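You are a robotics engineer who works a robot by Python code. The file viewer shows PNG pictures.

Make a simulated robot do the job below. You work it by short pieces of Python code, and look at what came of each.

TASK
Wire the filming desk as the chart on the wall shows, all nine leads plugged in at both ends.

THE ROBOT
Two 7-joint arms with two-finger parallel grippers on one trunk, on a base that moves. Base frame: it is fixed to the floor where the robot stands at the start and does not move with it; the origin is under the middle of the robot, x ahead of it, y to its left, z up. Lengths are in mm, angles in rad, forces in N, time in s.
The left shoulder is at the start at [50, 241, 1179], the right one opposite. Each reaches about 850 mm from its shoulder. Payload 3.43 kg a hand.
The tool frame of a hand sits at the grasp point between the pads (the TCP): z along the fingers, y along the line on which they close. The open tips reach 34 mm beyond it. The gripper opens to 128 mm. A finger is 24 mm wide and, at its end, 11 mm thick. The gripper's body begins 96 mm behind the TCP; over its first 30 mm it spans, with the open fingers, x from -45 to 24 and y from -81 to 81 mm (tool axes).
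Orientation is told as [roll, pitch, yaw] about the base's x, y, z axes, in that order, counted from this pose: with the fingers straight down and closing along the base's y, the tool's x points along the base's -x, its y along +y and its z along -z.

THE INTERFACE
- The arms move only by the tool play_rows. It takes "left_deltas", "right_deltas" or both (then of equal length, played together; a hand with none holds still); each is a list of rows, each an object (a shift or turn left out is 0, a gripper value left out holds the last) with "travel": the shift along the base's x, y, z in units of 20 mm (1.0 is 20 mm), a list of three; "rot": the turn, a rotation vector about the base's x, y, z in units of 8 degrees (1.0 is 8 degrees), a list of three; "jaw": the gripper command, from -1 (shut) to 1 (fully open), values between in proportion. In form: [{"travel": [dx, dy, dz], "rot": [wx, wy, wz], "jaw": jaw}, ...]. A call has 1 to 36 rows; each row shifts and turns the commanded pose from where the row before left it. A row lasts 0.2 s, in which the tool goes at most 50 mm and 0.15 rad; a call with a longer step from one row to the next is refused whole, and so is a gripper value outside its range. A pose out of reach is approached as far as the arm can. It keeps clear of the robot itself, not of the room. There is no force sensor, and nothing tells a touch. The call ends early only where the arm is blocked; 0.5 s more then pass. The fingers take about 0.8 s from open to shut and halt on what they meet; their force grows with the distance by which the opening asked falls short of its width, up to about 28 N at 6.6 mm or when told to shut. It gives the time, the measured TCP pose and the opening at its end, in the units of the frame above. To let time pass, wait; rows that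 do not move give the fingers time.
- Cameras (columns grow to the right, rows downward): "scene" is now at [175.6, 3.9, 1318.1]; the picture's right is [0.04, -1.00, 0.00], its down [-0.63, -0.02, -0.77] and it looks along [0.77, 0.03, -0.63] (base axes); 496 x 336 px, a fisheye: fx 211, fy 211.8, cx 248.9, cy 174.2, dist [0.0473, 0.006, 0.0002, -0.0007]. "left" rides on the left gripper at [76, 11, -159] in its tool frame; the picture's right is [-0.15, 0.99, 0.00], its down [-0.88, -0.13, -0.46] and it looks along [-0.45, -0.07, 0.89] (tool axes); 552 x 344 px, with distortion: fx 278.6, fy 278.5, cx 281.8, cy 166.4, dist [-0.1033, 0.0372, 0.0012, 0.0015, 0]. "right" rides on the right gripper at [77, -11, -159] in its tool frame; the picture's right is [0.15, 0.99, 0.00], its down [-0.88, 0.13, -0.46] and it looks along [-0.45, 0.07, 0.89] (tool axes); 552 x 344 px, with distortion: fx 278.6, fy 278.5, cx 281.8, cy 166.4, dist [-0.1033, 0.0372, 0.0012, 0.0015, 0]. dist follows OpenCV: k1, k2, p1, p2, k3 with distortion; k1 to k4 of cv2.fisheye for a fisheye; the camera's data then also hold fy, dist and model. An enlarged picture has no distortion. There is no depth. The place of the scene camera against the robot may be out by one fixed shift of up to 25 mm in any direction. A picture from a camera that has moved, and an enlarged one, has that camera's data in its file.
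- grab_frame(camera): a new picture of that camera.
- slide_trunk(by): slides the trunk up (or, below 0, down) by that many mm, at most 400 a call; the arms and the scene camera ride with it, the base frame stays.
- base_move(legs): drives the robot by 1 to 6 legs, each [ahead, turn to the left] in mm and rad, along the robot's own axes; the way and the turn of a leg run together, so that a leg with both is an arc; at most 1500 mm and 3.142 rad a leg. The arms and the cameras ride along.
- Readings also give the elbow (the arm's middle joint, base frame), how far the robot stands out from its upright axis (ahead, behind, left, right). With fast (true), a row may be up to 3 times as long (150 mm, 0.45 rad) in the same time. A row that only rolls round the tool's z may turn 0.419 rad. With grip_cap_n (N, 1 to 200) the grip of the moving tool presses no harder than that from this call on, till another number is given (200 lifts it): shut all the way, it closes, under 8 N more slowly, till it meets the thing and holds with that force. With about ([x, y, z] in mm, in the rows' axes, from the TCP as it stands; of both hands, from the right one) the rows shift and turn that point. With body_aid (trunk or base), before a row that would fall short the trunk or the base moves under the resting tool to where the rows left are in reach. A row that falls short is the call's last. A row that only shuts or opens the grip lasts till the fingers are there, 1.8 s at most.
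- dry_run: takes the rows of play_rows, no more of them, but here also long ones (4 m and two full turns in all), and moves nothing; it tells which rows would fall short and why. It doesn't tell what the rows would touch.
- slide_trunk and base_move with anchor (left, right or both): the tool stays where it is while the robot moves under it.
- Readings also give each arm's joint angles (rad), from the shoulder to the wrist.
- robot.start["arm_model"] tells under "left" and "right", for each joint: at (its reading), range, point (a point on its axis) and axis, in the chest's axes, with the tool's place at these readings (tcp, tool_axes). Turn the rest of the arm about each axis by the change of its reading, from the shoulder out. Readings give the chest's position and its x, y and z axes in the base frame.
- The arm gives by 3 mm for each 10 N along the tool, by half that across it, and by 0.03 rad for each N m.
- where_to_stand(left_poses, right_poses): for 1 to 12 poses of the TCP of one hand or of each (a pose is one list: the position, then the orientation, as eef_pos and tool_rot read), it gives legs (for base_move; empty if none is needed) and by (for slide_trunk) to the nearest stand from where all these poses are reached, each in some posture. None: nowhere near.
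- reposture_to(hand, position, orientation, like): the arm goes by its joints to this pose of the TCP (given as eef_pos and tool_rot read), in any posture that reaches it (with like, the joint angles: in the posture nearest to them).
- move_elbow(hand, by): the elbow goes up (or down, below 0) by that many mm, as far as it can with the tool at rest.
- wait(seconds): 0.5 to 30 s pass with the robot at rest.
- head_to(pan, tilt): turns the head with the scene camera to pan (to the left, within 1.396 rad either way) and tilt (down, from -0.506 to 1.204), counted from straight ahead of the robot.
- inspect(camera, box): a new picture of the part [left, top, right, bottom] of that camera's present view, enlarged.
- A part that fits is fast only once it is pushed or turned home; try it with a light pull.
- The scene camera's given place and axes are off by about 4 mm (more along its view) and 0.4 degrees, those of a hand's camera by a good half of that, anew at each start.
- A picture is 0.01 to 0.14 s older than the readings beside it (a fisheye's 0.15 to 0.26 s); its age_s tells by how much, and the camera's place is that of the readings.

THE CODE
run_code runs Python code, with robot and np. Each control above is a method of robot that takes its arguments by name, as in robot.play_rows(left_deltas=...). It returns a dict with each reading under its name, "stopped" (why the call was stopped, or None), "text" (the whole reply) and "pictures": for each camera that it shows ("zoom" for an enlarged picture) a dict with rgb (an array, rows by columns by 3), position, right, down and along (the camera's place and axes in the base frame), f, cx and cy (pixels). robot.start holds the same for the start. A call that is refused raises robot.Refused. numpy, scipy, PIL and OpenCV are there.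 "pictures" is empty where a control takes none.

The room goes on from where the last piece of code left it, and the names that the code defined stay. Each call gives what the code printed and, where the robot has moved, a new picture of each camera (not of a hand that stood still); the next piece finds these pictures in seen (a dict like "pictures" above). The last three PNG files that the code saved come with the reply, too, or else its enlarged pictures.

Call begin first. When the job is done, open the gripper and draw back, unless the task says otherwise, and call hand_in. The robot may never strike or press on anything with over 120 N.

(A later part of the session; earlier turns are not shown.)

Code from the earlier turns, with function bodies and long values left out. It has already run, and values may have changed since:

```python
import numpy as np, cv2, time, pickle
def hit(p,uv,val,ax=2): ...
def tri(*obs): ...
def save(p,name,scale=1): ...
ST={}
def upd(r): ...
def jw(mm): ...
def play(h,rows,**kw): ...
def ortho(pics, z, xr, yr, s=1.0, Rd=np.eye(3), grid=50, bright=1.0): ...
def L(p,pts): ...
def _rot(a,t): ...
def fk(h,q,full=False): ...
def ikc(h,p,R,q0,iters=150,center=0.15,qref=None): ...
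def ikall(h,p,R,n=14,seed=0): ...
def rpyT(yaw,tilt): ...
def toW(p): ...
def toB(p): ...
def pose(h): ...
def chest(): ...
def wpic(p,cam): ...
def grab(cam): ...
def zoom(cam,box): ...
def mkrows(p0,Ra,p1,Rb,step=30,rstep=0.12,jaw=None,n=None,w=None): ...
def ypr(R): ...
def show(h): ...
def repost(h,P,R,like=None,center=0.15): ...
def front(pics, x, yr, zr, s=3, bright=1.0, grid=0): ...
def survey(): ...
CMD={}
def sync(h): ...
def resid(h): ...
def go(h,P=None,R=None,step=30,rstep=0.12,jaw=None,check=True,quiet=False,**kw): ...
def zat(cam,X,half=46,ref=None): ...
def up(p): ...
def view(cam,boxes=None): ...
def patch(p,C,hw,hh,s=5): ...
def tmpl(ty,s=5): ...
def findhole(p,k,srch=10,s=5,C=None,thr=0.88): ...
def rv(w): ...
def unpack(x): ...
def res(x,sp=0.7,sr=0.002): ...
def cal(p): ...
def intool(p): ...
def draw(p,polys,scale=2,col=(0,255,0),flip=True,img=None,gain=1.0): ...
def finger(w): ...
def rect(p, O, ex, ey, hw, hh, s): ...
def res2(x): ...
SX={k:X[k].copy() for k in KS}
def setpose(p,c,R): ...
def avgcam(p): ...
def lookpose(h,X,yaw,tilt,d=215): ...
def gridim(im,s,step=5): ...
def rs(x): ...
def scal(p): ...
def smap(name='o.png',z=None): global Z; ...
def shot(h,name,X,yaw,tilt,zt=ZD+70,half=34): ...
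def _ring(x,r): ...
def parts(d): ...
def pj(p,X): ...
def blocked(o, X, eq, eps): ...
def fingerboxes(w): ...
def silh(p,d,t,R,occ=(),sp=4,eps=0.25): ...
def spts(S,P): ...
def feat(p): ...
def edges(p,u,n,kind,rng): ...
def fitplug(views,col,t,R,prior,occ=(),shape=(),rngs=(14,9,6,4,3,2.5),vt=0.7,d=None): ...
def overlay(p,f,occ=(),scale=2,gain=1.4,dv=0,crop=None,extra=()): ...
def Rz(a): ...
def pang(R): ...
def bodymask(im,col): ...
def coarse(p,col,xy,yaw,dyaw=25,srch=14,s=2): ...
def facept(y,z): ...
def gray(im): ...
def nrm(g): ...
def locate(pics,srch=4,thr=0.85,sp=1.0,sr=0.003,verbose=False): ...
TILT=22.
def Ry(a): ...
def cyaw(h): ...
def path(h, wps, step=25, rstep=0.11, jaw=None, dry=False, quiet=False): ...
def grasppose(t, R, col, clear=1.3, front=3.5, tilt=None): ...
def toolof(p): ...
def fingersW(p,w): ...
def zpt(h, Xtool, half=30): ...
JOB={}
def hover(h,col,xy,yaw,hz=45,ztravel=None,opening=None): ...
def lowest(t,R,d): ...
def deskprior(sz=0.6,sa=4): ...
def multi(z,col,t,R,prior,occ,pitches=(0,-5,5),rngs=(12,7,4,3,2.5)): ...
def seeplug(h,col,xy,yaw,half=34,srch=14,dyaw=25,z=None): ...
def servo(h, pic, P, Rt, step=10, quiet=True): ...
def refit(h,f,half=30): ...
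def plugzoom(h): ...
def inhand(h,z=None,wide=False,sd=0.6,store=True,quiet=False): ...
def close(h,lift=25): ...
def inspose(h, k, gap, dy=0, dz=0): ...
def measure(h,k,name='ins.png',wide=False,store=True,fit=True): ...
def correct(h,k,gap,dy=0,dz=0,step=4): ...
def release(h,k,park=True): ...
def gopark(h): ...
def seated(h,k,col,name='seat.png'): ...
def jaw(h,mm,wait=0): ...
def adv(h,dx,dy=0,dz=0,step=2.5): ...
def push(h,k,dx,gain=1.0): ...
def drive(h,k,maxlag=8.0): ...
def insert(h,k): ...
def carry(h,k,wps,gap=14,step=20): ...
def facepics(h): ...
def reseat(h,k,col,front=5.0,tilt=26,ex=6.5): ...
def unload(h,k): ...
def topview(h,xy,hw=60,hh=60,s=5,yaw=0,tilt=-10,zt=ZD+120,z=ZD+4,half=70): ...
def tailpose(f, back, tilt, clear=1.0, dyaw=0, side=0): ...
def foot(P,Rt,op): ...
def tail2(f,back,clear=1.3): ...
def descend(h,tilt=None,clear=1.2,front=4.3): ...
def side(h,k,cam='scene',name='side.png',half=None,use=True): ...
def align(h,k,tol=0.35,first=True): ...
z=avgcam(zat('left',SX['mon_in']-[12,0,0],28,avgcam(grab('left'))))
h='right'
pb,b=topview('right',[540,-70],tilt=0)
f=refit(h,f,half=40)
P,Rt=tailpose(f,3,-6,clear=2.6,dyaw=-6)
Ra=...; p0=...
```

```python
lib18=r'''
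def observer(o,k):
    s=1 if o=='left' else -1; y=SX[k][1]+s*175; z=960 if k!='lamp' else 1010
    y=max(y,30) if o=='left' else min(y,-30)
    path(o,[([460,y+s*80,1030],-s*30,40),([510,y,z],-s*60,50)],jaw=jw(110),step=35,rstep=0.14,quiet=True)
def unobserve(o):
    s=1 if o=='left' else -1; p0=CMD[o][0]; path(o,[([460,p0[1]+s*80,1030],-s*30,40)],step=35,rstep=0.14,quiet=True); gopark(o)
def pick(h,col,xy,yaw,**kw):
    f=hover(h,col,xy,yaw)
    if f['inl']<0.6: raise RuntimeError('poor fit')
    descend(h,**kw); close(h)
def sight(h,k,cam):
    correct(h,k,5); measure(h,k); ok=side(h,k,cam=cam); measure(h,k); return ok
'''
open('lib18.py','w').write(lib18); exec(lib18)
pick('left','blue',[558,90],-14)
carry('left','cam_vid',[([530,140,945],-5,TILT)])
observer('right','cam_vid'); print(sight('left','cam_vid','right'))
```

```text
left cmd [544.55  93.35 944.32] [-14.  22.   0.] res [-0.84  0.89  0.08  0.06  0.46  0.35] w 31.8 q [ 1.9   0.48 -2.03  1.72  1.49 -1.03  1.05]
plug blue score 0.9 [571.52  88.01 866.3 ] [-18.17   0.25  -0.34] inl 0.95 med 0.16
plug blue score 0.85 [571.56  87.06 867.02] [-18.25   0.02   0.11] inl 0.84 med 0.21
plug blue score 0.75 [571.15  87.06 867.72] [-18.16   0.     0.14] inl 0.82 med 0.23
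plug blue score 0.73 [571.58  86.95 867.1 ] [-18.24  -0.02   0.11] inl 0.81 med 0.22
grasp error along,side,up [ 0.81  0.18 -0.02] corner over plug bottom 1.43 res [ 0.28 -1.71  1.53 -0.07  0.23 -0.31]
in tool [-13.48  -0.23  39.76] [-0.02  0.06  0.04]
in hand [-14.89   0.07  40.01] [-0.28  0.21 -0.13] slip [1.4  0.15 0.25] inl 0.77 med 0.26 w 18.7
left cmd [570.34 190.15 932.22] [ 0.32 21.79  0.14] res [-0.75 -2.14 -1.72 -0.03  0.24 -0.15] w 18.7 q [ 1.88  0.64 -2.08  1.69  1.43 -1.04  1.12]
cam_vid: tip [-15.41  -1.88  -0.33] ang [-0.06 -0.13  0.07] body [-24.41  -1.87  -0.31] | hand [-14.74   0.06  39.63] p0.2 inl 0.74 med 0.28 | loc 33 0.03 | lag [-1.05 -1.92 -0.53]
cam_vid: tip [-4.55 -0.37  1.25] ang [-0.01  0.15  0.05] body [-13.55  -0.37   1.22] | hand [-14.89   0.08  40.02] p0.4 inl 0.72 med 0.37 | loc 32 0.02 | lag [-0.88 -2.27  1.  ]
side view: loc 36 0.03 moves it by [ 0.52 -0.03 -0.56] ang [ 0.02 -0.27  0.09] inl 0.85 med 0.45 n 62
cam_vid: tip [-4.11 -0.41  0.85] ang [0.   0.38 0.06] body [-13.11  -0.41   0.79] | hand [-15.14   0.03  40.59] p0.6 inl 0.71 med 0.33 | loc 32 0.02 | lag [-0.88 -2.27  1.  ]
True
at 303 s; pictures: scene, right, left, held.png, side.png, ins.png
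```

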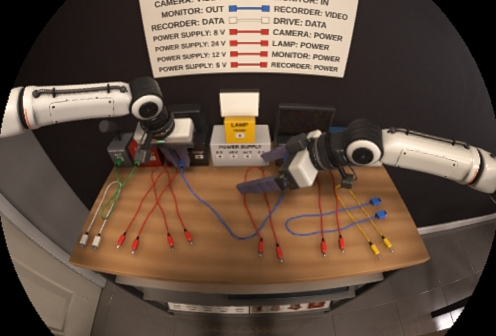

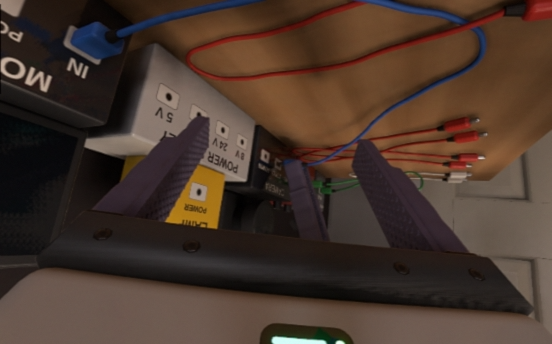

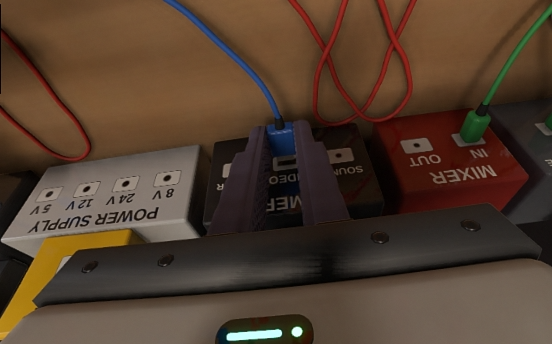

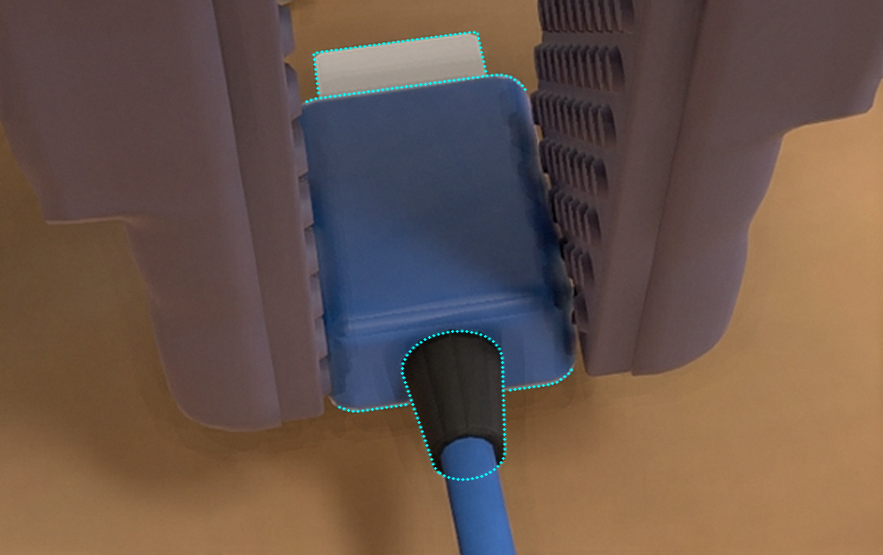

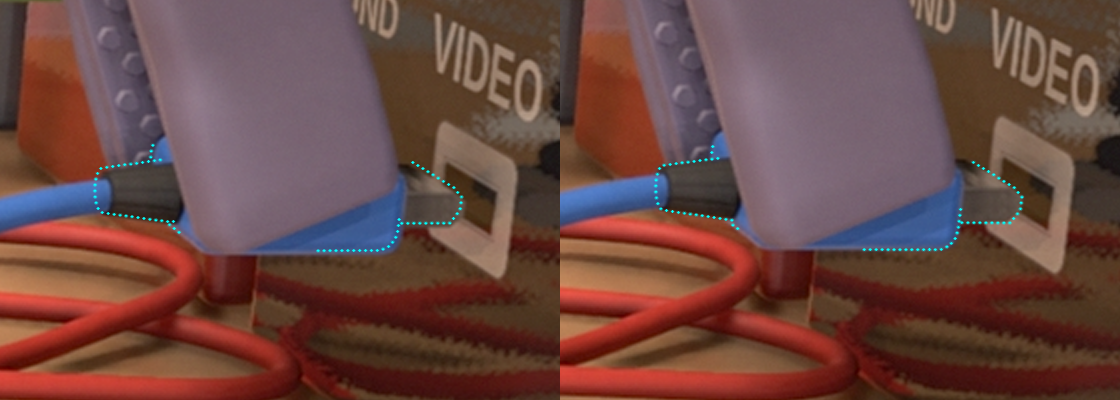

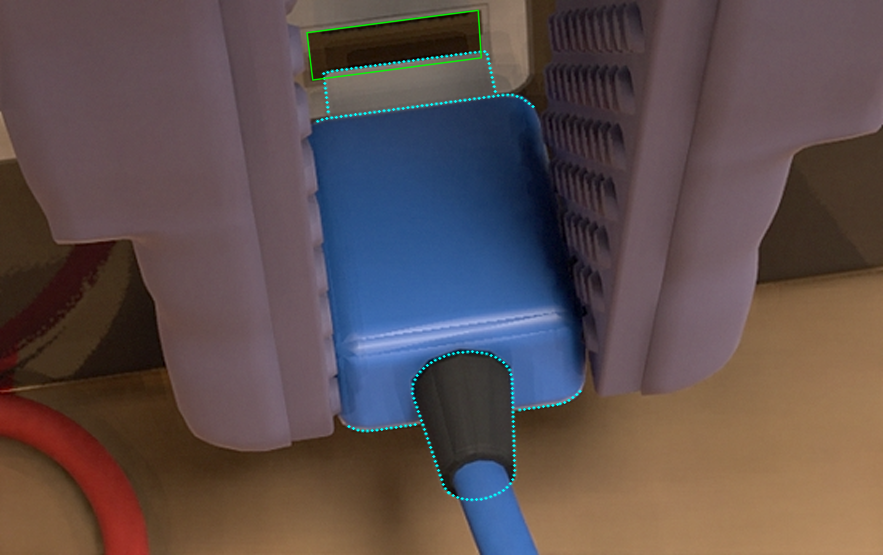

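```python
lib19=r'''
def align(h,k,tol=0.35,dz=-0.2):
    J=JOB[h]; correct(h,k,2.2,dz=dz); e,a=measure(h,k)
    for i in range(5):
        er=e[1:]-[0,dz]
        if np.abs(er).max()<tol and np.abs(a).max()<0.9: break
        if np.abs(a).max()>=0.9: correct(h,k,2.2,dz=dz)
        else: adv(h,min(0,-1.6-e[0]),-0.8*er[0],-0.8*er[1])
        e,a=measure(h,k)
    J['lag0']=J['lag'].copy(); J['Roff']=CMD[h][1]@toolof(J['zw'])[1].T
    return np.abs(e[1:]-[0,dz]).max()<0.6 and J['fh']['inl']>0.45
def drive(h,k,maxlag=8.0):
    J=JOB[h]; adv(h,3.6-J['tip'][0]); e,a=measure(h,k,store=False)
    if e[0]<0.8: print('tip did not go in'); return False
    for i in range(14):
        rem=-J['body'][0]; ex=J['lag0'][0]-J['lag'][0]; before=J['body'][0]
        if ex>maxlag: print('lag limit'); return rem<0.6
        dx=min(np.clip(rem+1.0,1.8,5.0),maxlag+0.6-ex+(2 if rem>4 else 0)); push(h,k,dx,gain=0.5); measure(h,k,store=False)
        if J['body'][0]>-0.7 and J['body'][0]-before<0.3 and J['lag0'][0]-J['lag'][0]>5: return True
    return False
def finish(h,k,o=None,mp=True):
    if not insert(h,k): print('NOT FINISHED'); return False
    release(h,k)
    if o:
        z=avgcam(zat(o,SX[k]-[12,0,0],28,avgcam(grab(o)))); save(np.clip(up(z)*1.5,0,255).astype(np.uint8),'a.png',1.2); unobserve(o)
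    if mp: smap()
    return True
'''
open('lib19.py','w').write(lib19); exec(lib19)
finish('left','cam_vid','right')
```

```text
cam_vid: tip [-2.28  0.48 -0.39] ang [-0.02  0.32  0.07] body [-11.28   0.49  -0.44] | hand [-15.13   0.02  40.61] p0.6 inl 0.75 med 0.39 | loc 32 0.03 | lag [-1.17 -1.8   0.59]
cam_vid: tip [-2.12  0.26 -0.32] ang [-0.01  0.34  0.11] body [-11.12   0.26  -0.38] | hand [-15.12   0.04  40.62] p0.6 inl 0.76 med 0.40 | loc 32 0.02 | lag [-1.02 -1.66  0.5 ]
cam_vid: tip [1.48 0.19 0.18] ang [-0.11 -0.49 -0.04] body [-7.52  0.21  0.26] | hand [-15.02  -0.02  40.8 ] p-0.1 inl 0.91 med 0.20 | loc 32 0.03 | lag [-3.   -1.66  1.45]
cam_vid: tip [4.14 0.03 0.14] ang [-0.06 -1.26 -0.48] body [-4.86  0.04  0.33] | hand [-15.02  -0.01  40.82] p-0.1 inl 0.91 med 0.21 | loc 31 0.03 | lag [-4.96 -1.64  1.87]
cam_vid: tip [8.6  0.15 0.13] ang [-0.02 -0.92  0.08] body [-0.4   0.15  0.27] | hand [-15.02   0.01  40.79] p-0.0 inl 0.90 med 0.18 | loc 33 0.03 | lag [-5.48 -1.77  1.82]
cam_vid: tip [8.75 0.15 0.1 ] ang [ 0.02 -1.01  0.09] body [-0.25  0.14  0.26] | hand [-15.01   0.01  40.8 ] p-0.0 inl 0.90 med 0.15 | loc 33 0.03 | lag [-6.98 -1.89  1.93]
cam_vid: tip [8.78 0.17 0.13] ang [ 0.   -1.25  0.11] body [-0.22  0.17  0.33] | hand [-15.02   0.02  40.79] p-0.0 inl 0.90 med 0.22 | loc 33 0.03 | lag [ 0.14 -1.63  0.69]
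light pull: holds
SEATED cam_vid blue body front vs socket [-0.28  0.11  0.49] [ 0.04 -0.89 -0.47] inl 0.88
at 317 s; pictures: scene, right, left, seat.png, a.png, o.png
```

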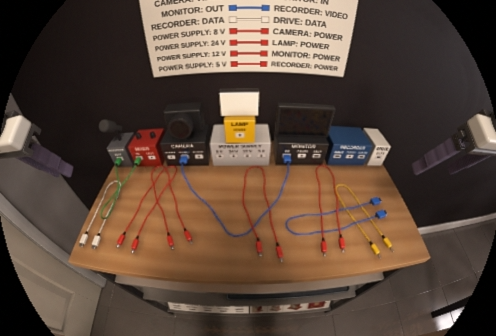

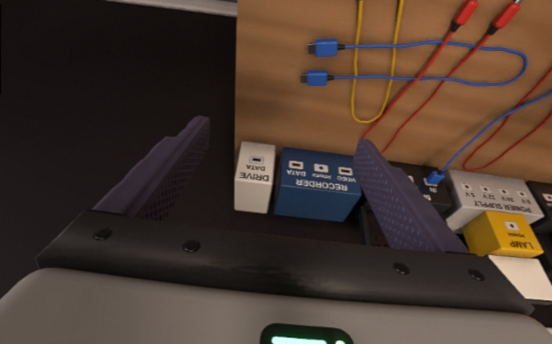

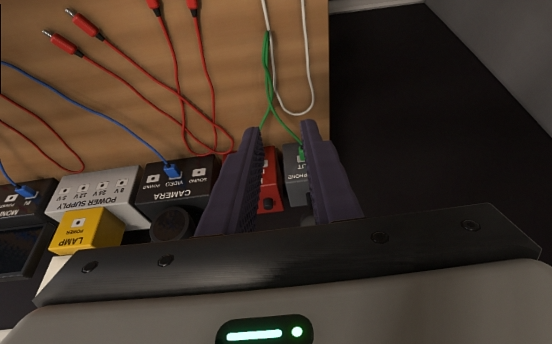

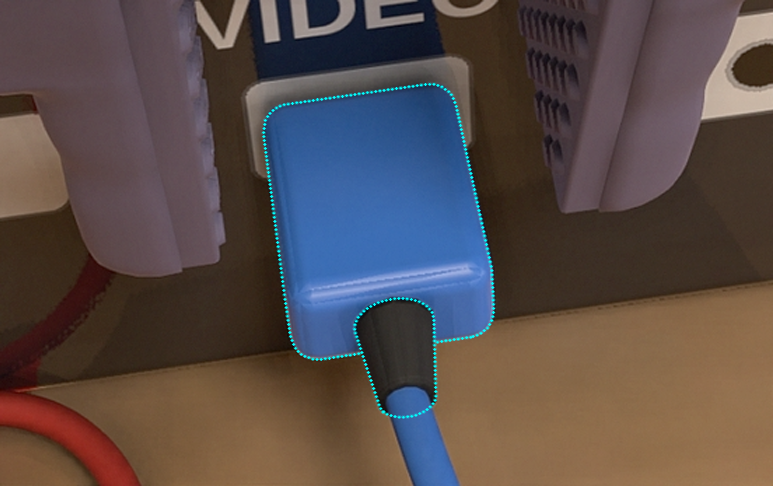

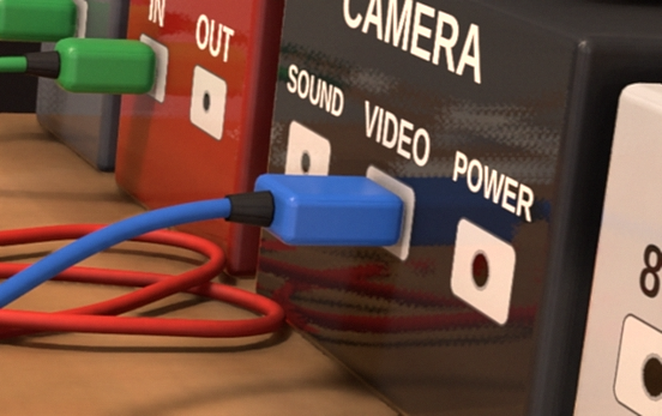

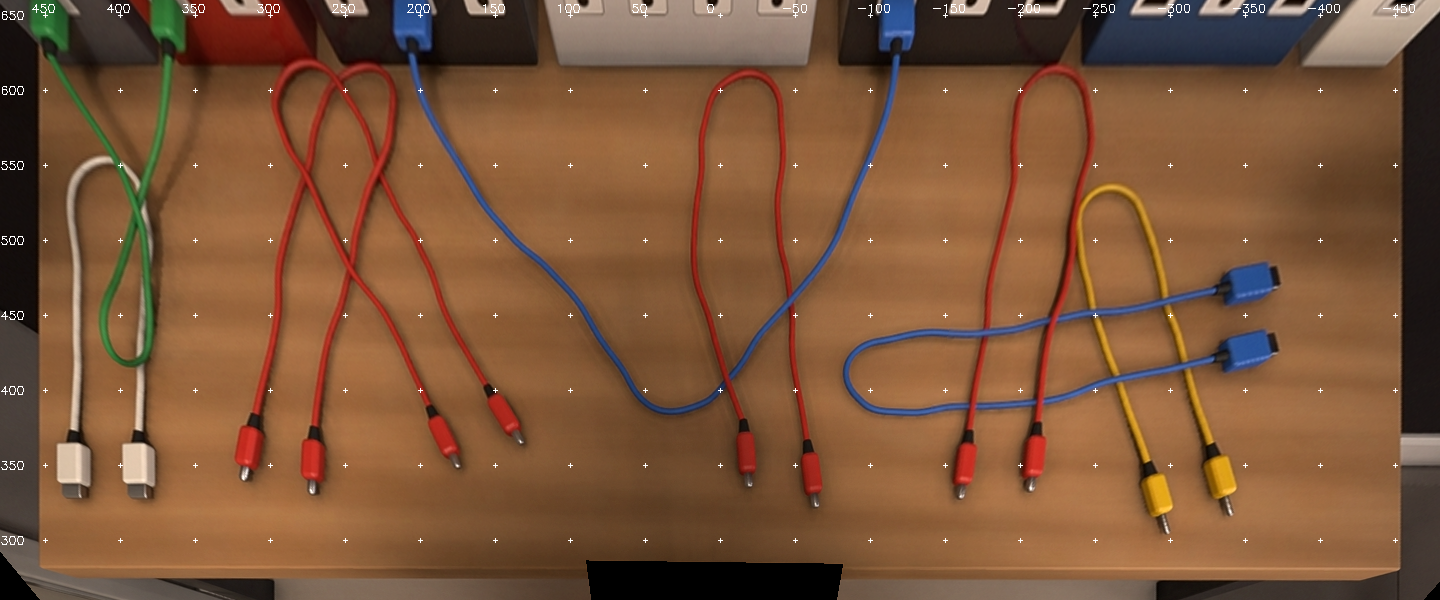

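```python
FAM={'left':'B','right':'B'}
def cyaw(h):
    y=ypr(CMD[h][1])[0]; lo={('left','B'):-255,('right','B'):-105,('left','A'):-70,('right','A'):-290}[h,FAM[h]]
    return (y-lo)%360+lo
path('right',[([420,-200,1020],90,22)],quiet=True)
pick('right','red',[358,-17],183)
```

```text
right cmd [371.84 -16.27 944.32] [-177.   22.    0.] res [-0.61  2.16 -0.32 -0.15 -0.18 -0.09] w 24.3 q [ 1.54  0.22 -1.57  1.51  1.9  -1.69 -1.9 ]
plug red score 0.51 [346.69 -18.35 867.68] [-174.41   -0.69    3.31] inl 0.76 med 0.41
plug red score 0.53 [346.8  -19.23 867.53] [-174.55   -0.82   -1.36] inl 0.79 med 0.32
plug red score 0.56 [347.23 -18.95 867.09] [-174.63   -0.63   -0.42] inl 0.73 med 0.38
grasp error along,side,up [-0.76  0.04  0.97] corner over plug bottom 2.63 res [ 0.44  0.96 -1.09 -0.03  0.14 -0.07]
in tool [-14.81   0.09  40.87] [ 0.21 -0.01 -0.37]
in hand [-15.6   -0.35  41.55] [-0.53 -0.32 -0.08] slip [ 0.98 -0.18 -0.24] inl 0.8 med 0.34 w 10.9
at 329 s; pictures: scene, right, hover.png, low.png, held.png
```

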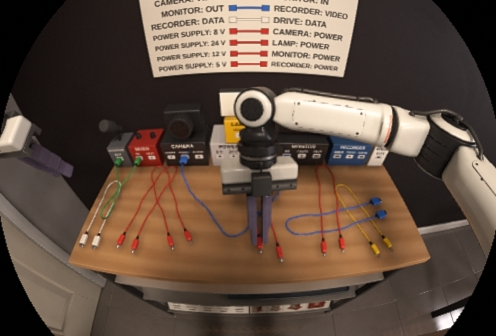

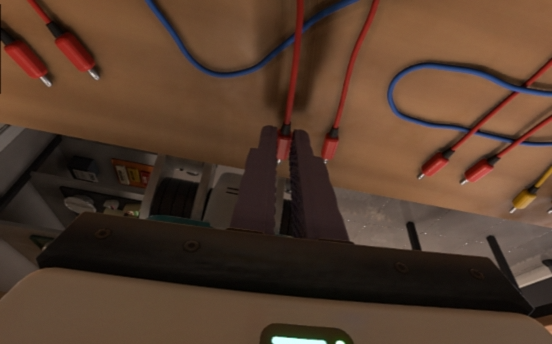

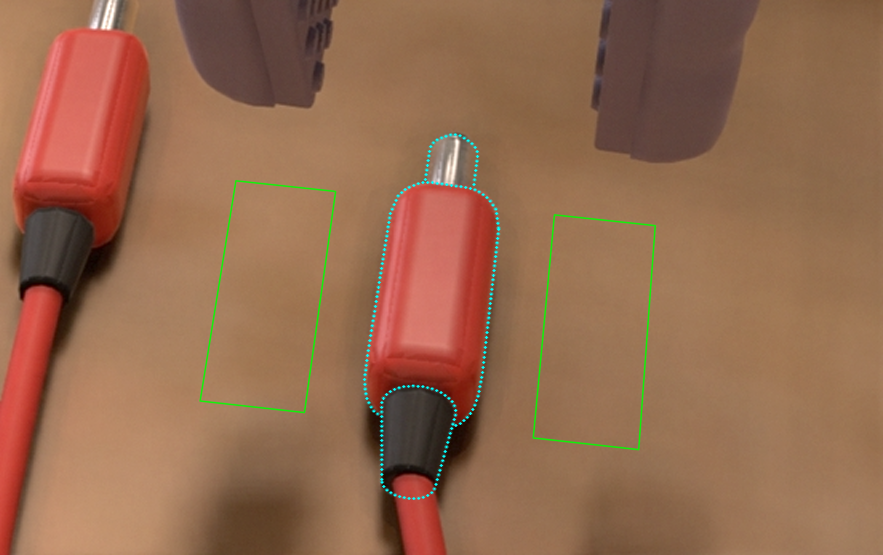

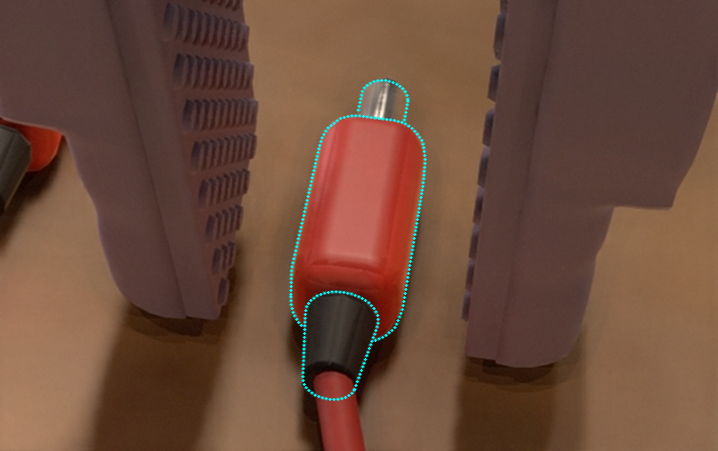

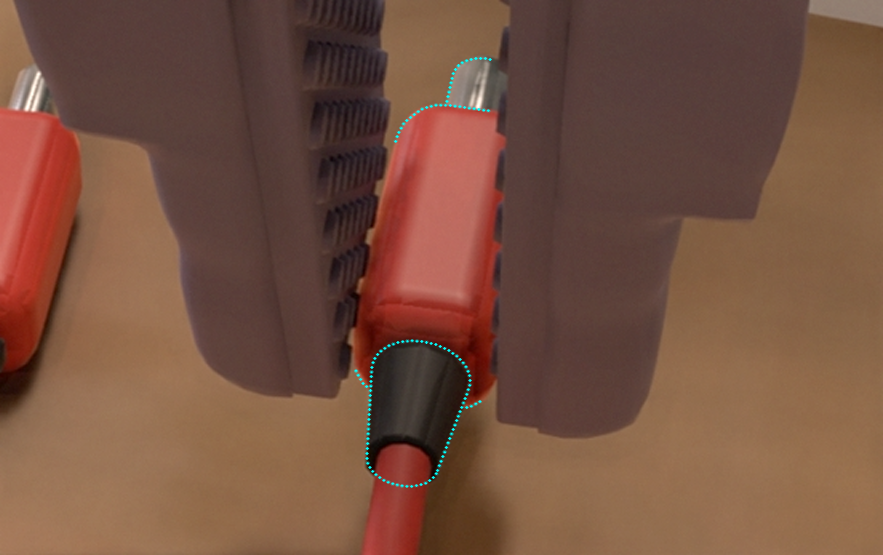

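```python
_bm=bodymask
def bodymask(im,col):
    m=_bm(im,col)
    if col=='red':
        f=cv2.GaussianBlur(im.astype(np.float32),(0,0),1.0); m=m|((f[...,0]>1.5*f[...,1])&(f[...,2]>0.85*f[...,1])&(f[...,0]>90))
    return m
carry('right','p12',[([365,30,950],135,TILT),([430,75,955],75,TILT),([505,55,950],15,TILT)])
observer('left','p12'); print(sight('right','p12','left'))
```

```text
right cmd [569.11   5.62 933.11] [ 0.59 22.32  0.08] res [-0.39 -0.48 -0.81  0.08  0.15  0.25] w 10.9 q [ 1.67  0.13 -1.81  1.37  1.33 -1.24  1.29]
p12: tip [-14.44   1.08  -1.88] ang [ 1.18 -0.26  0.12] body [-23.44   0.89  -1.84] | hand [-15.3   -0.01  41.69] p-0.5 inl 0.76 med 0.36 | loc 27 0.02 | lag [-0.18  0.4  -1.57]
p12: tip [-5.73  1.34  0.72] ang [-0.25  0.17  0.11] body [-14.73   1.38   0.69] | hand [-15.3   -0.06  41.68] p-0.5 inl 0.77 med 0.36 | loc 28 0.03 | lag [-0.99  1.83 -0.97]
side view: loc 30 0.03 moves it by [-0.43 -0.03  0.66] ang [-0.39  0.41  0.18] inl 0.68 med 0.47 n 53
p12: tip [-6.22  1.3   1.11] ang [-0.26 -0.04  0.06] body [-15.22   1.34   1.12] | hand [-15.01  -0.1   41.09] p-0.7 inl 0.71 med 0.44 | loc 28 0.03 | lag [-0.99  1.83 -0.97]
True
at 340 s; pictures: scene, right, left, side.png, ins.png
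```

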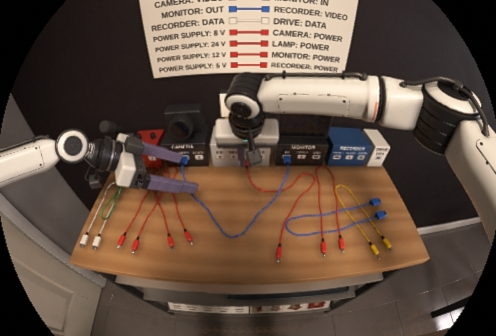

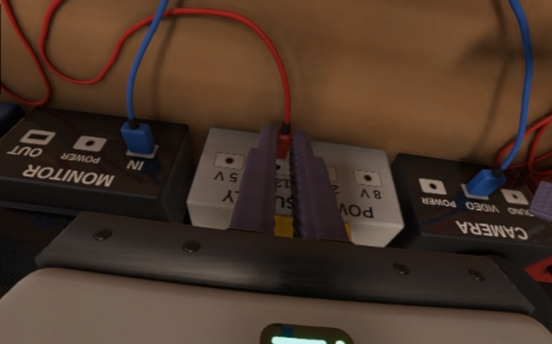

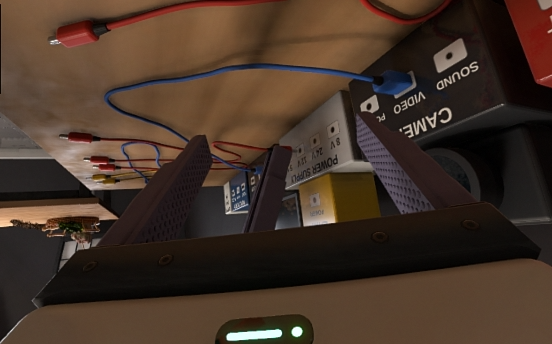

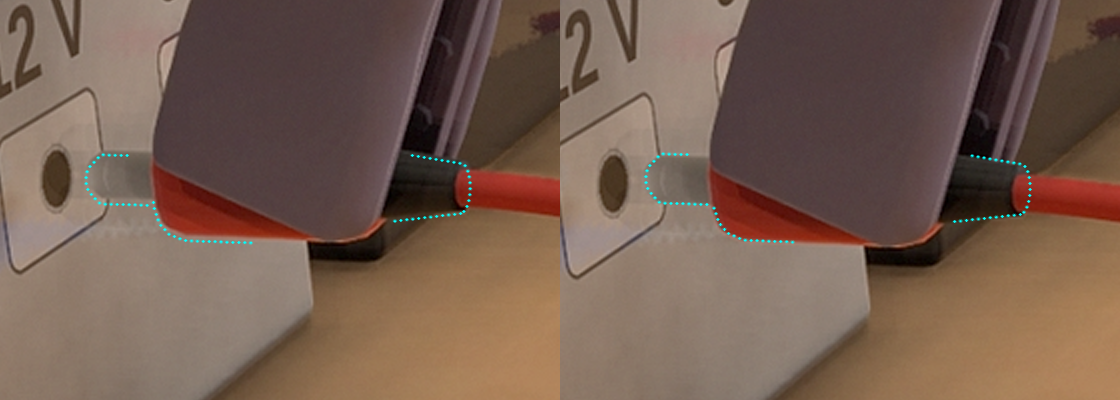

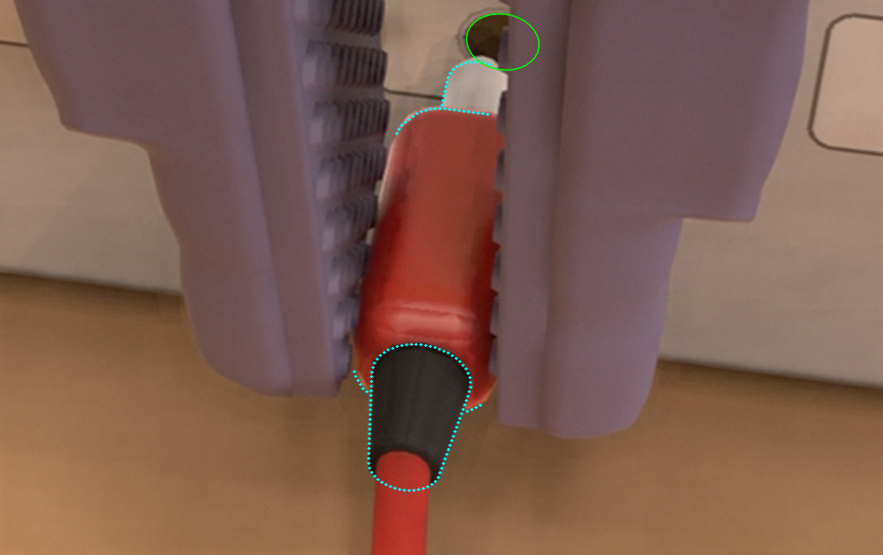

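```python
finish('right','p12','left')
```

```text
p12: tip [-2.52  0.71 -0.56] ang [-0.27 -0.03  0.08] body [-11.52   0.75  -0.56] | hand [-15.    -0.13  41.1 ] p-0.7 inl 0.68 med 0.47 | loc 28 0.02 | lag [-1.3   2.67 -1.31]
p12: tip [-1.63  0.19 -0.46] ang [-0.27  0.07  0.03] body [-10.63   0.24  -0.47] | hand [-15.01  -0.13  41.09] p-0.7 inl 0.70 med 0.43 | loc 29 0.02 | lag [-0.46  2.74 -1.57]
p12: tip [1.15 0.13 0.03] ang [-0.3  -0.21  0.1 ] body [-7.85  0.18  0.06] | hand [-15.01  -0.12  41.1 ] p-0.7 inl 0.78 med 0.43 | loc 29 0.02 | lag [-2.76  2.66 -0.89]
p12: tip [3.42 0.15 0.1 ] ang [-0.2  -0.48  0.06] body [-5.58  0.18  0.18] | hand [-15.03  -0.1   41.06] p-0.6 inl 0.78 med 0.39 | loc 28 0.02 | lag [-5.22  2.71 -0.56]
p12: tip [7.95 0.25 0.24] ang [ 0.4  -0.1  -0.09] body [-1.05  0.19  0.26] | hand [-15.09  -0.05  40.98] p-0.4 inl 0.74 med 0.45 | loc 28 0.02 | lag [-5.65  2.54 -0.48]
p12: tip [8.69 0.21 0.23] ang [ 0.19 -0.26 -0.28] body [-0.31  0.18  0.27] | hand [-15.09  -0.08  40.97] p-0.4 inl 0.76 med 0.43 | loc 28 0.02 | lag [-6.72  2.7  -0.26]
p12: tip [8.74 0.23 0.23] ang [ 0.24 -0.03 -0.17] body [-0.26  0.2   0.24] | hand [-15.09  -0.05  40.97] p-0.4 inl 0.74 med 0.42 | loc 29 0.02 | lag [-8.45  2.68 -0.26]
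p12: tip [8.67 0.25 0.2 ] ang [ 0.56 -0.34 -0.29] body [-0.33  0.16  0.26] | hand [-15.07  -0.03  40.99] p-0.4 inl 0.72 med 0.44 | loc 29 0.02 | lag [ 0.62  2.56 -1.39]
light pull: holds
SEATED p12 red body front vs socket [ 0.42  0.04 -0.31] [0.11 0.03 3.55] inl 0.77
at 355 s; pictures: scene, right, left, seat.png, a.png, o.png
```

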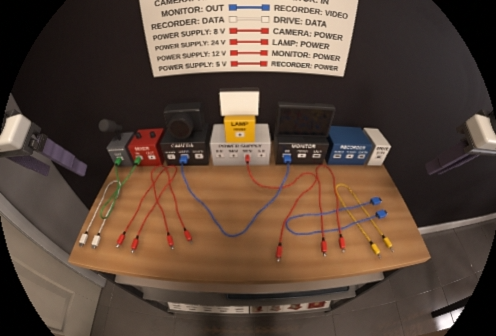

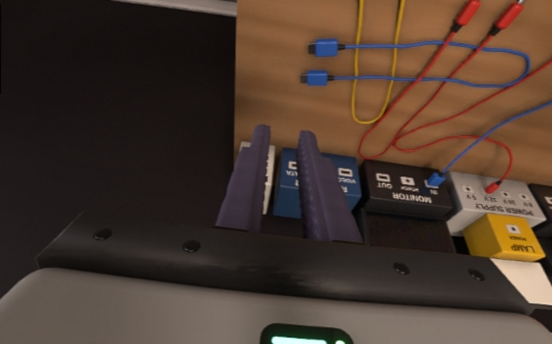

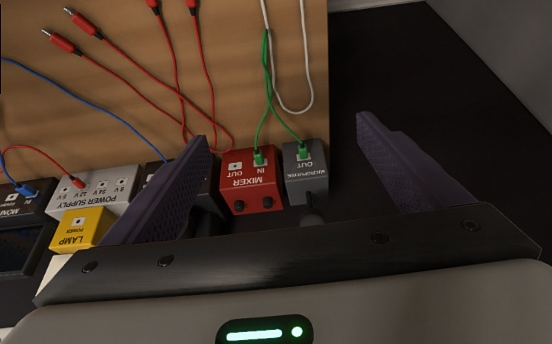

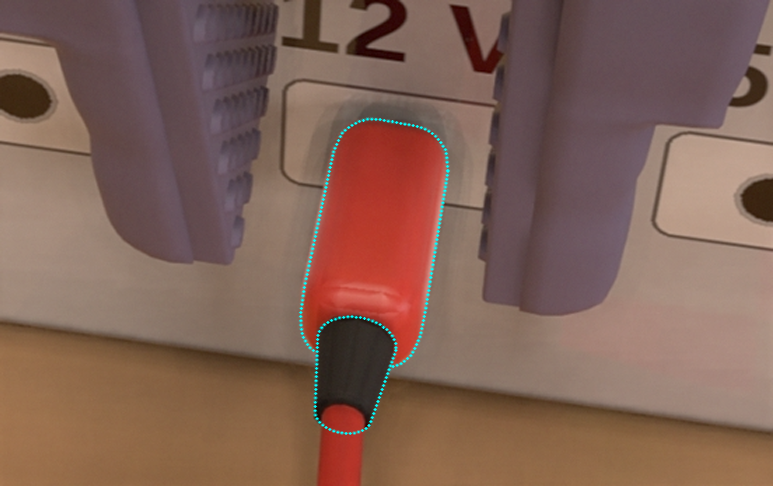

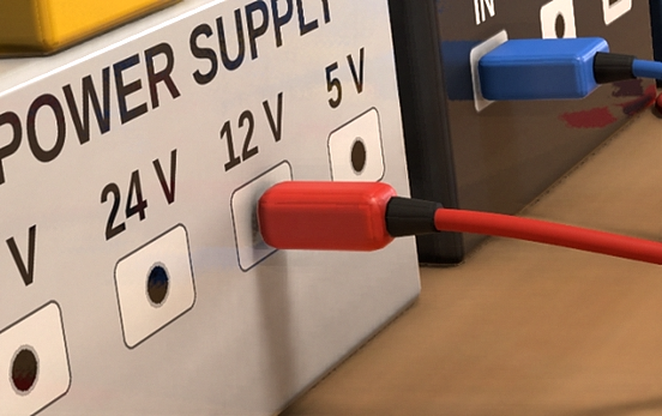

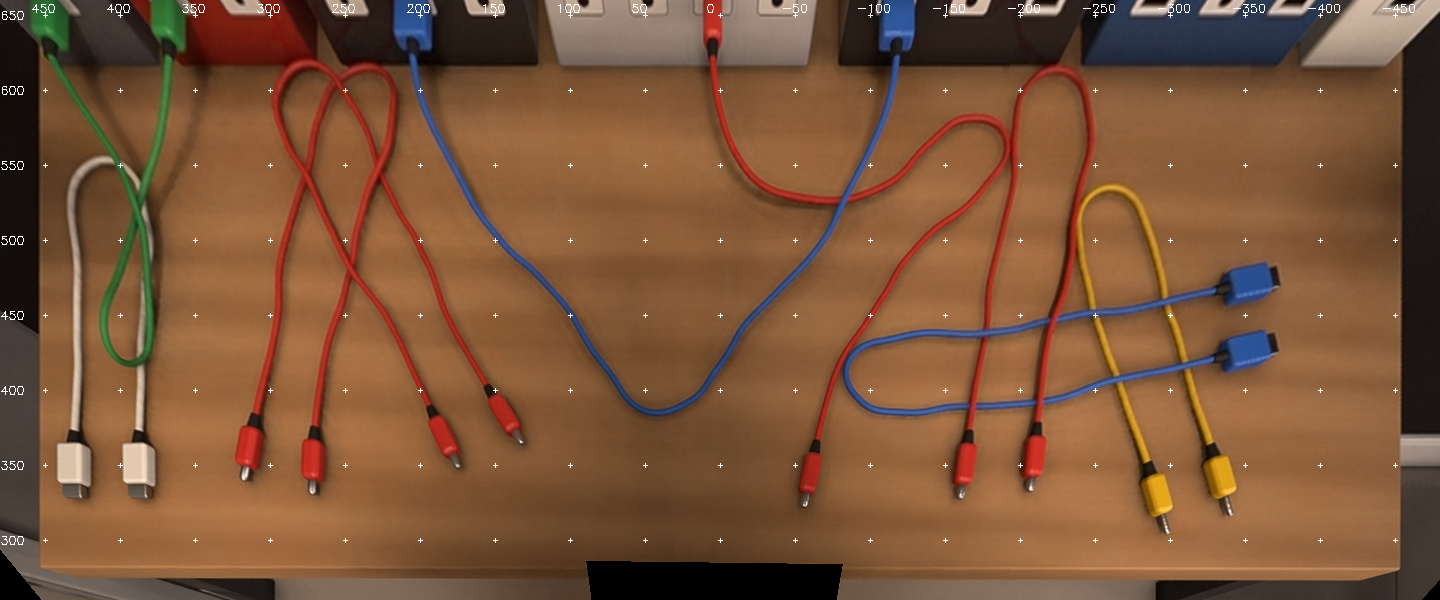

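```python
def family(h,fam):
    if FAM[h]==fam: return
    s=1 if h=='left' else -1; P=np.array([400,s*300,1120.]); R=rpyT(0,25); path(h,[(P,0,25)],step=40,quiet=True)
    q=np.array(ST[h+'_joint angles']); d=-np.pi if fam=='A' else np.pi; q[4]+=d; q[5]*=-1; q[6]+=d
    repost(h,P,R,like=q,center=0.05); FAM[h]=fam; CMD[h]=(P,R); print(resid(h))
s=open('lib12b.py').read().replace('clear=1.2','clear=0.7').replace('e[2]<1.0','e[2]<0.7'); open('lib12b.py','w').write(s); exec(s)
family('right','A')
path('right',[([400,-180,1020],-90,22)],quiet=True)
pick('right','red',[346,-60],-188)
```

```text
ik [ 2.2   1.28 -1.65  2.24 -1.46  1.62 -2.19] 0.0 0.27
right [ 400.96 -299.19 1120.  ] yaw,tilt,roll [ 0.01 25.1  -0.17] w 20.8 q [ 2.21  1.28 -1.68  2.24 -1.47  1.6  -2.19] el [ 130. -532. 1242.]
[ 0.96  0.81  0.   -0.16 -0.1  -0.06]
right cmd [359.73 -61.93 944.32] [172.  22.   0.] res [-0.15  0.73 -0.02  0.06  0.05  0.  ] w 23.5 q [ 1.9   0.35 -2.04  1.7  -0.9   1.3   1.23]
plug red score 0.89 [332.68 -58.71 867.65] [168.85  -0.46   0.67] inl 0.82 med 0.21
plug red score 0.87 [332.93 -58.29 867.42] [168.91  -0.49  -0.27] inl 0.79 med 0.31
plug red score 0.82 [333.85 -58.56 867.08] [168.92  -0.49   1.28] inl 0.74 med 0.38
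plug red score 0.84 [332.93 -58.13 867.08] [168.89  -0.39   0.97] inl 0.73 med 0.43
plug red score 0.84 [334.36 -58.25 866.89] [168.89  -0.53   1.59] inl 0.73 med 0.39
grasp error along,side,up [ 0.41  0.07 -0.66] corner over plug bottom 0.62 res [ 0.45 -0.34 -2.13  0.14 -0.22  0.14]
in tool [-14.34  -0.17  38.63] [-0.37 -0.21  1.73]
in hand [-14.92  -0.04  39.49] [ 0.28 -0.24 -0.07] slip [ 0.85 -0.13 -0.57] inl 0.79 med 0.4 w 11.0
at 374 s; pictures: scene, right, hover.png, low.png, held.png
```

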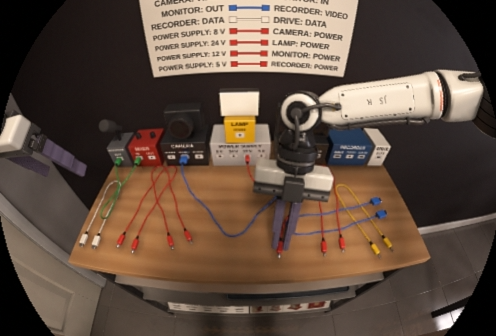

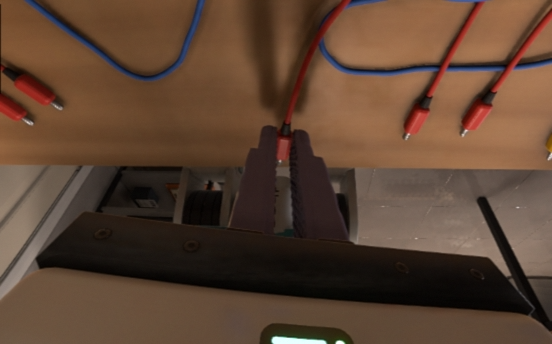

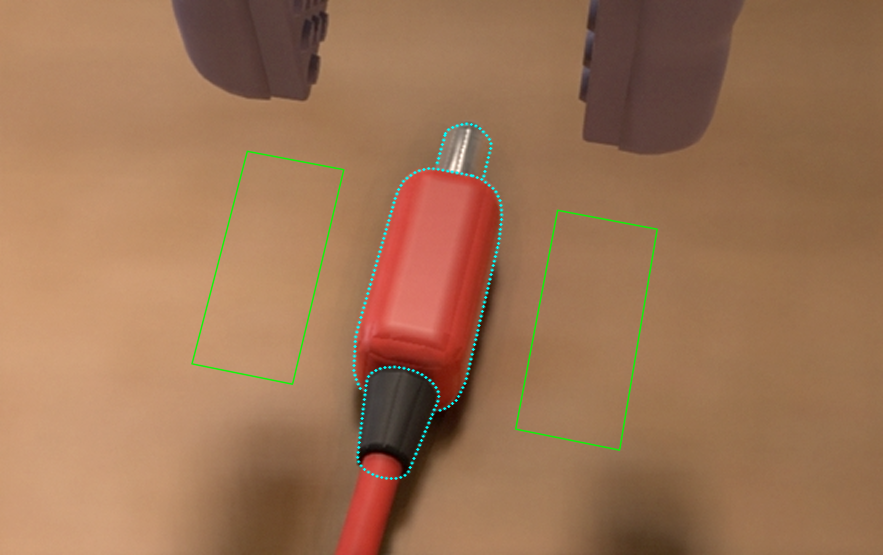

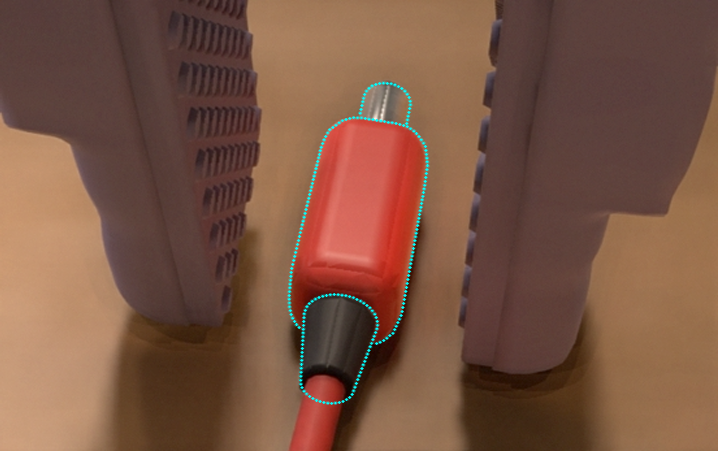

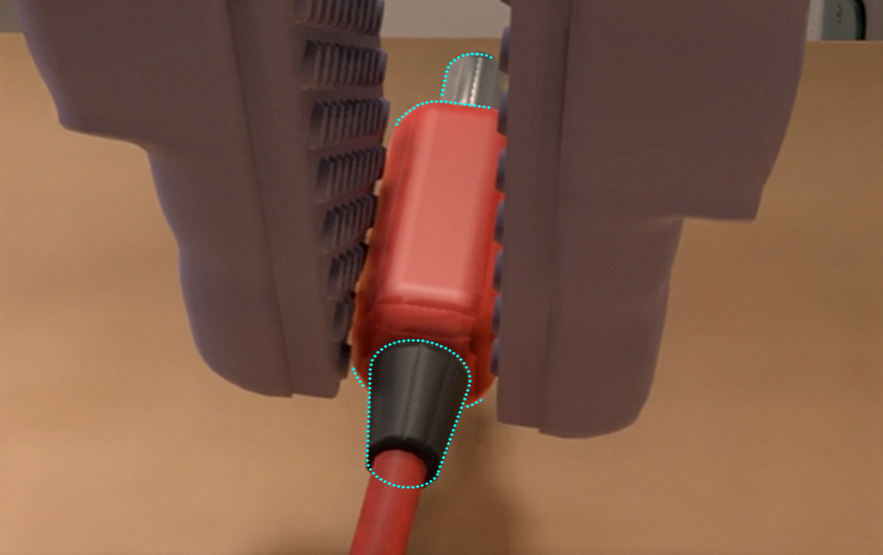

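```python
carry('right','mon_pow',[([365,-105,960],-140,TILT),([430,-160,965],-75,TILT),([505,-170,955],-15,TILT)])
observer('left','mon_pow'); print(sight('right','mon_pow','left'))
```

```text
right cmd [ 570.84 -154.23  931.51] [-0.22 22.24  0.08] res [ 0.5  -0.67 -2.61  0.14 -0.11 -0.23] w 11.0 q [ 1.83  0.54 -2.03  1.65 -1.74  1.06 -1.96]
mon_pow: tip [-14.07  -0.17  -1.48] ang [-0.71  0.77  0.11] body [-23.07  -0.05  -1.6 ] | hand [-14.5   -0.21  38.84] p0.2 inl 0.71 med 0.33 | loc 32 0.02 | lag [ 0.37  0.25 -2.22]
mon_pow: tip [-5.87  0.59 -1.13] ang [ 0.55 -1.03  0.18] body [-14.86   0.5   -0.96] | hand [-14.46  -0.08  39.4 ] p-0.5 inl 0.73 med 0.40 | loc 31 0.02 | lag [-0.47  0.4  -2.48]
side view: loc 24 0.05 moves it by [0.03 0.   0.13] ang [ 0.5  -1.06  0.18] inl 0.62 med 0.3 n 46
mon_pow: tip [-5.92  0.59 -1.14] ang [ 0.56 -1.13  0.15] body [-14.92   0.5   -0.96] | hand [-14.41  -0.08  39.37] p-0.6 inl 0.74 med 0.40 | loc 31 0.02 | lag [-0.47  0.4  -2.48]
True
at 386 s; pictures: scene, right, left, side.png, ins.png
```

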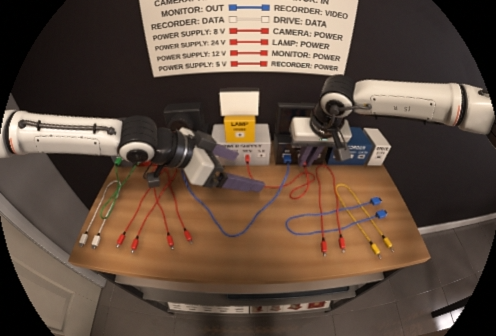

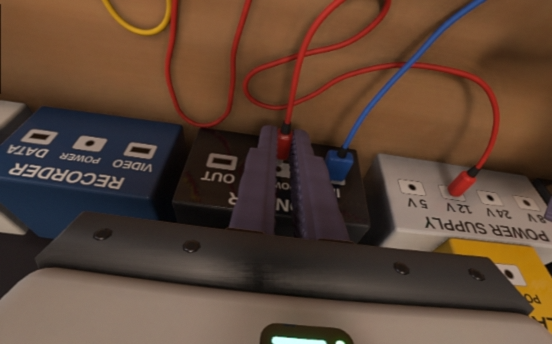

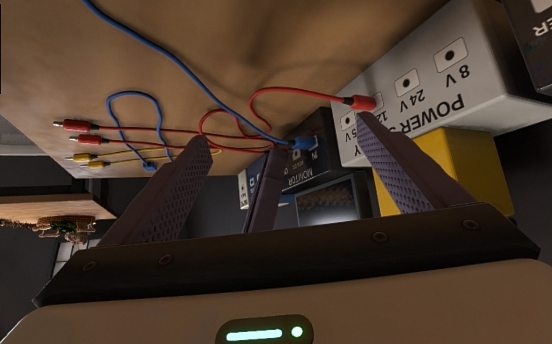

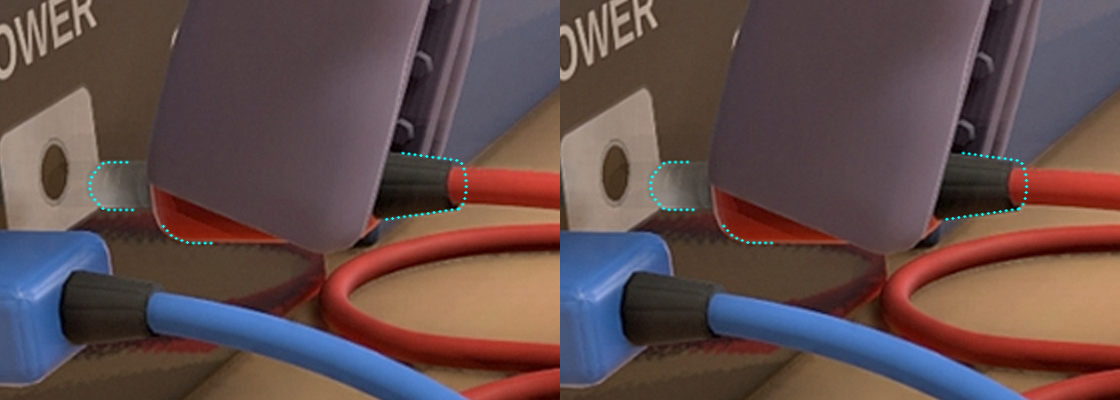

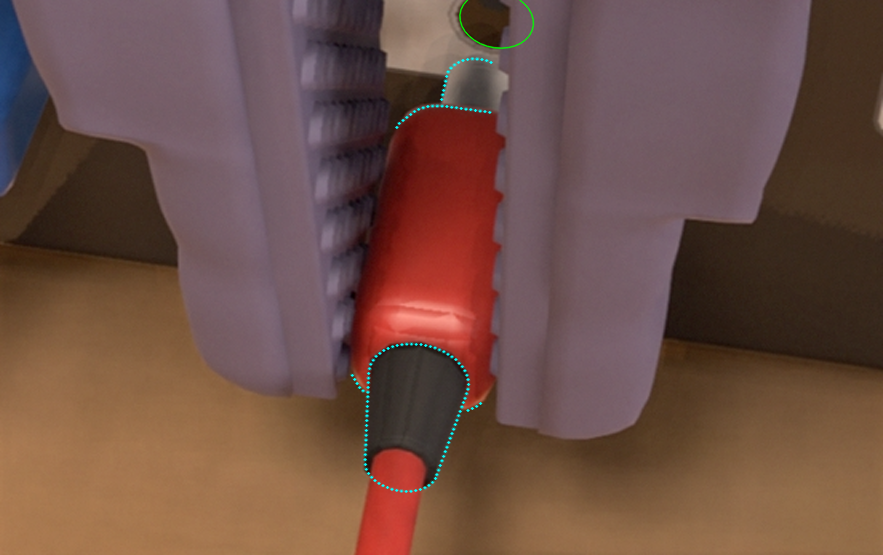

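```python
finish('right','mon_pow','left')
```

```text
mon_pow: tip [-1.2   0.06  0.35] ang [-0.32  0.18 -0.51] body [-10.2    0.11   0.32] | hand [-14.43  -0.13  39.37] p-0.6 inl 0.75 med 0.40 | loc 33 0.02 | lag [ 0.43  0.88 -2.06]
mon_pow: tip [-1.34 -0.65  0.07] ang [-0.22  0.21 -0.47] body [-10.34  -0.61   0.03] | hand [-14.42  -0.07  39.37] p-0.6 inl 0.72 med 0.39 | loc 33 0.02 | lag [ 0.68  0.15 -1.91]
mon_pow: tip [-1.4  -0.22  0.07] ang [-0.25  0.23 -0.48] body [-10.4   -0.18   0.03] | hand [-14.42  -0.11  39.37] p-0.6 inl 0.73 med 0.41 | loc 33 0.02 | lag [ 0.88  0.08 -1.7 ]
mon_pow: tip [0.67 0.26 0.3 ] ang [-0.28  0.21 -0.4 ] body [-8.33  0.3   0.27] | hand [-14.46  -0.11  39.31] p-0.4 inl 0.77 med 0.45 | loc 32 0.03 | lag [-1.94  0.56 -1.43]
tip did not go in
not home
NOT FINISHED
at 388 s; pictures: scene, right, ins.png
```

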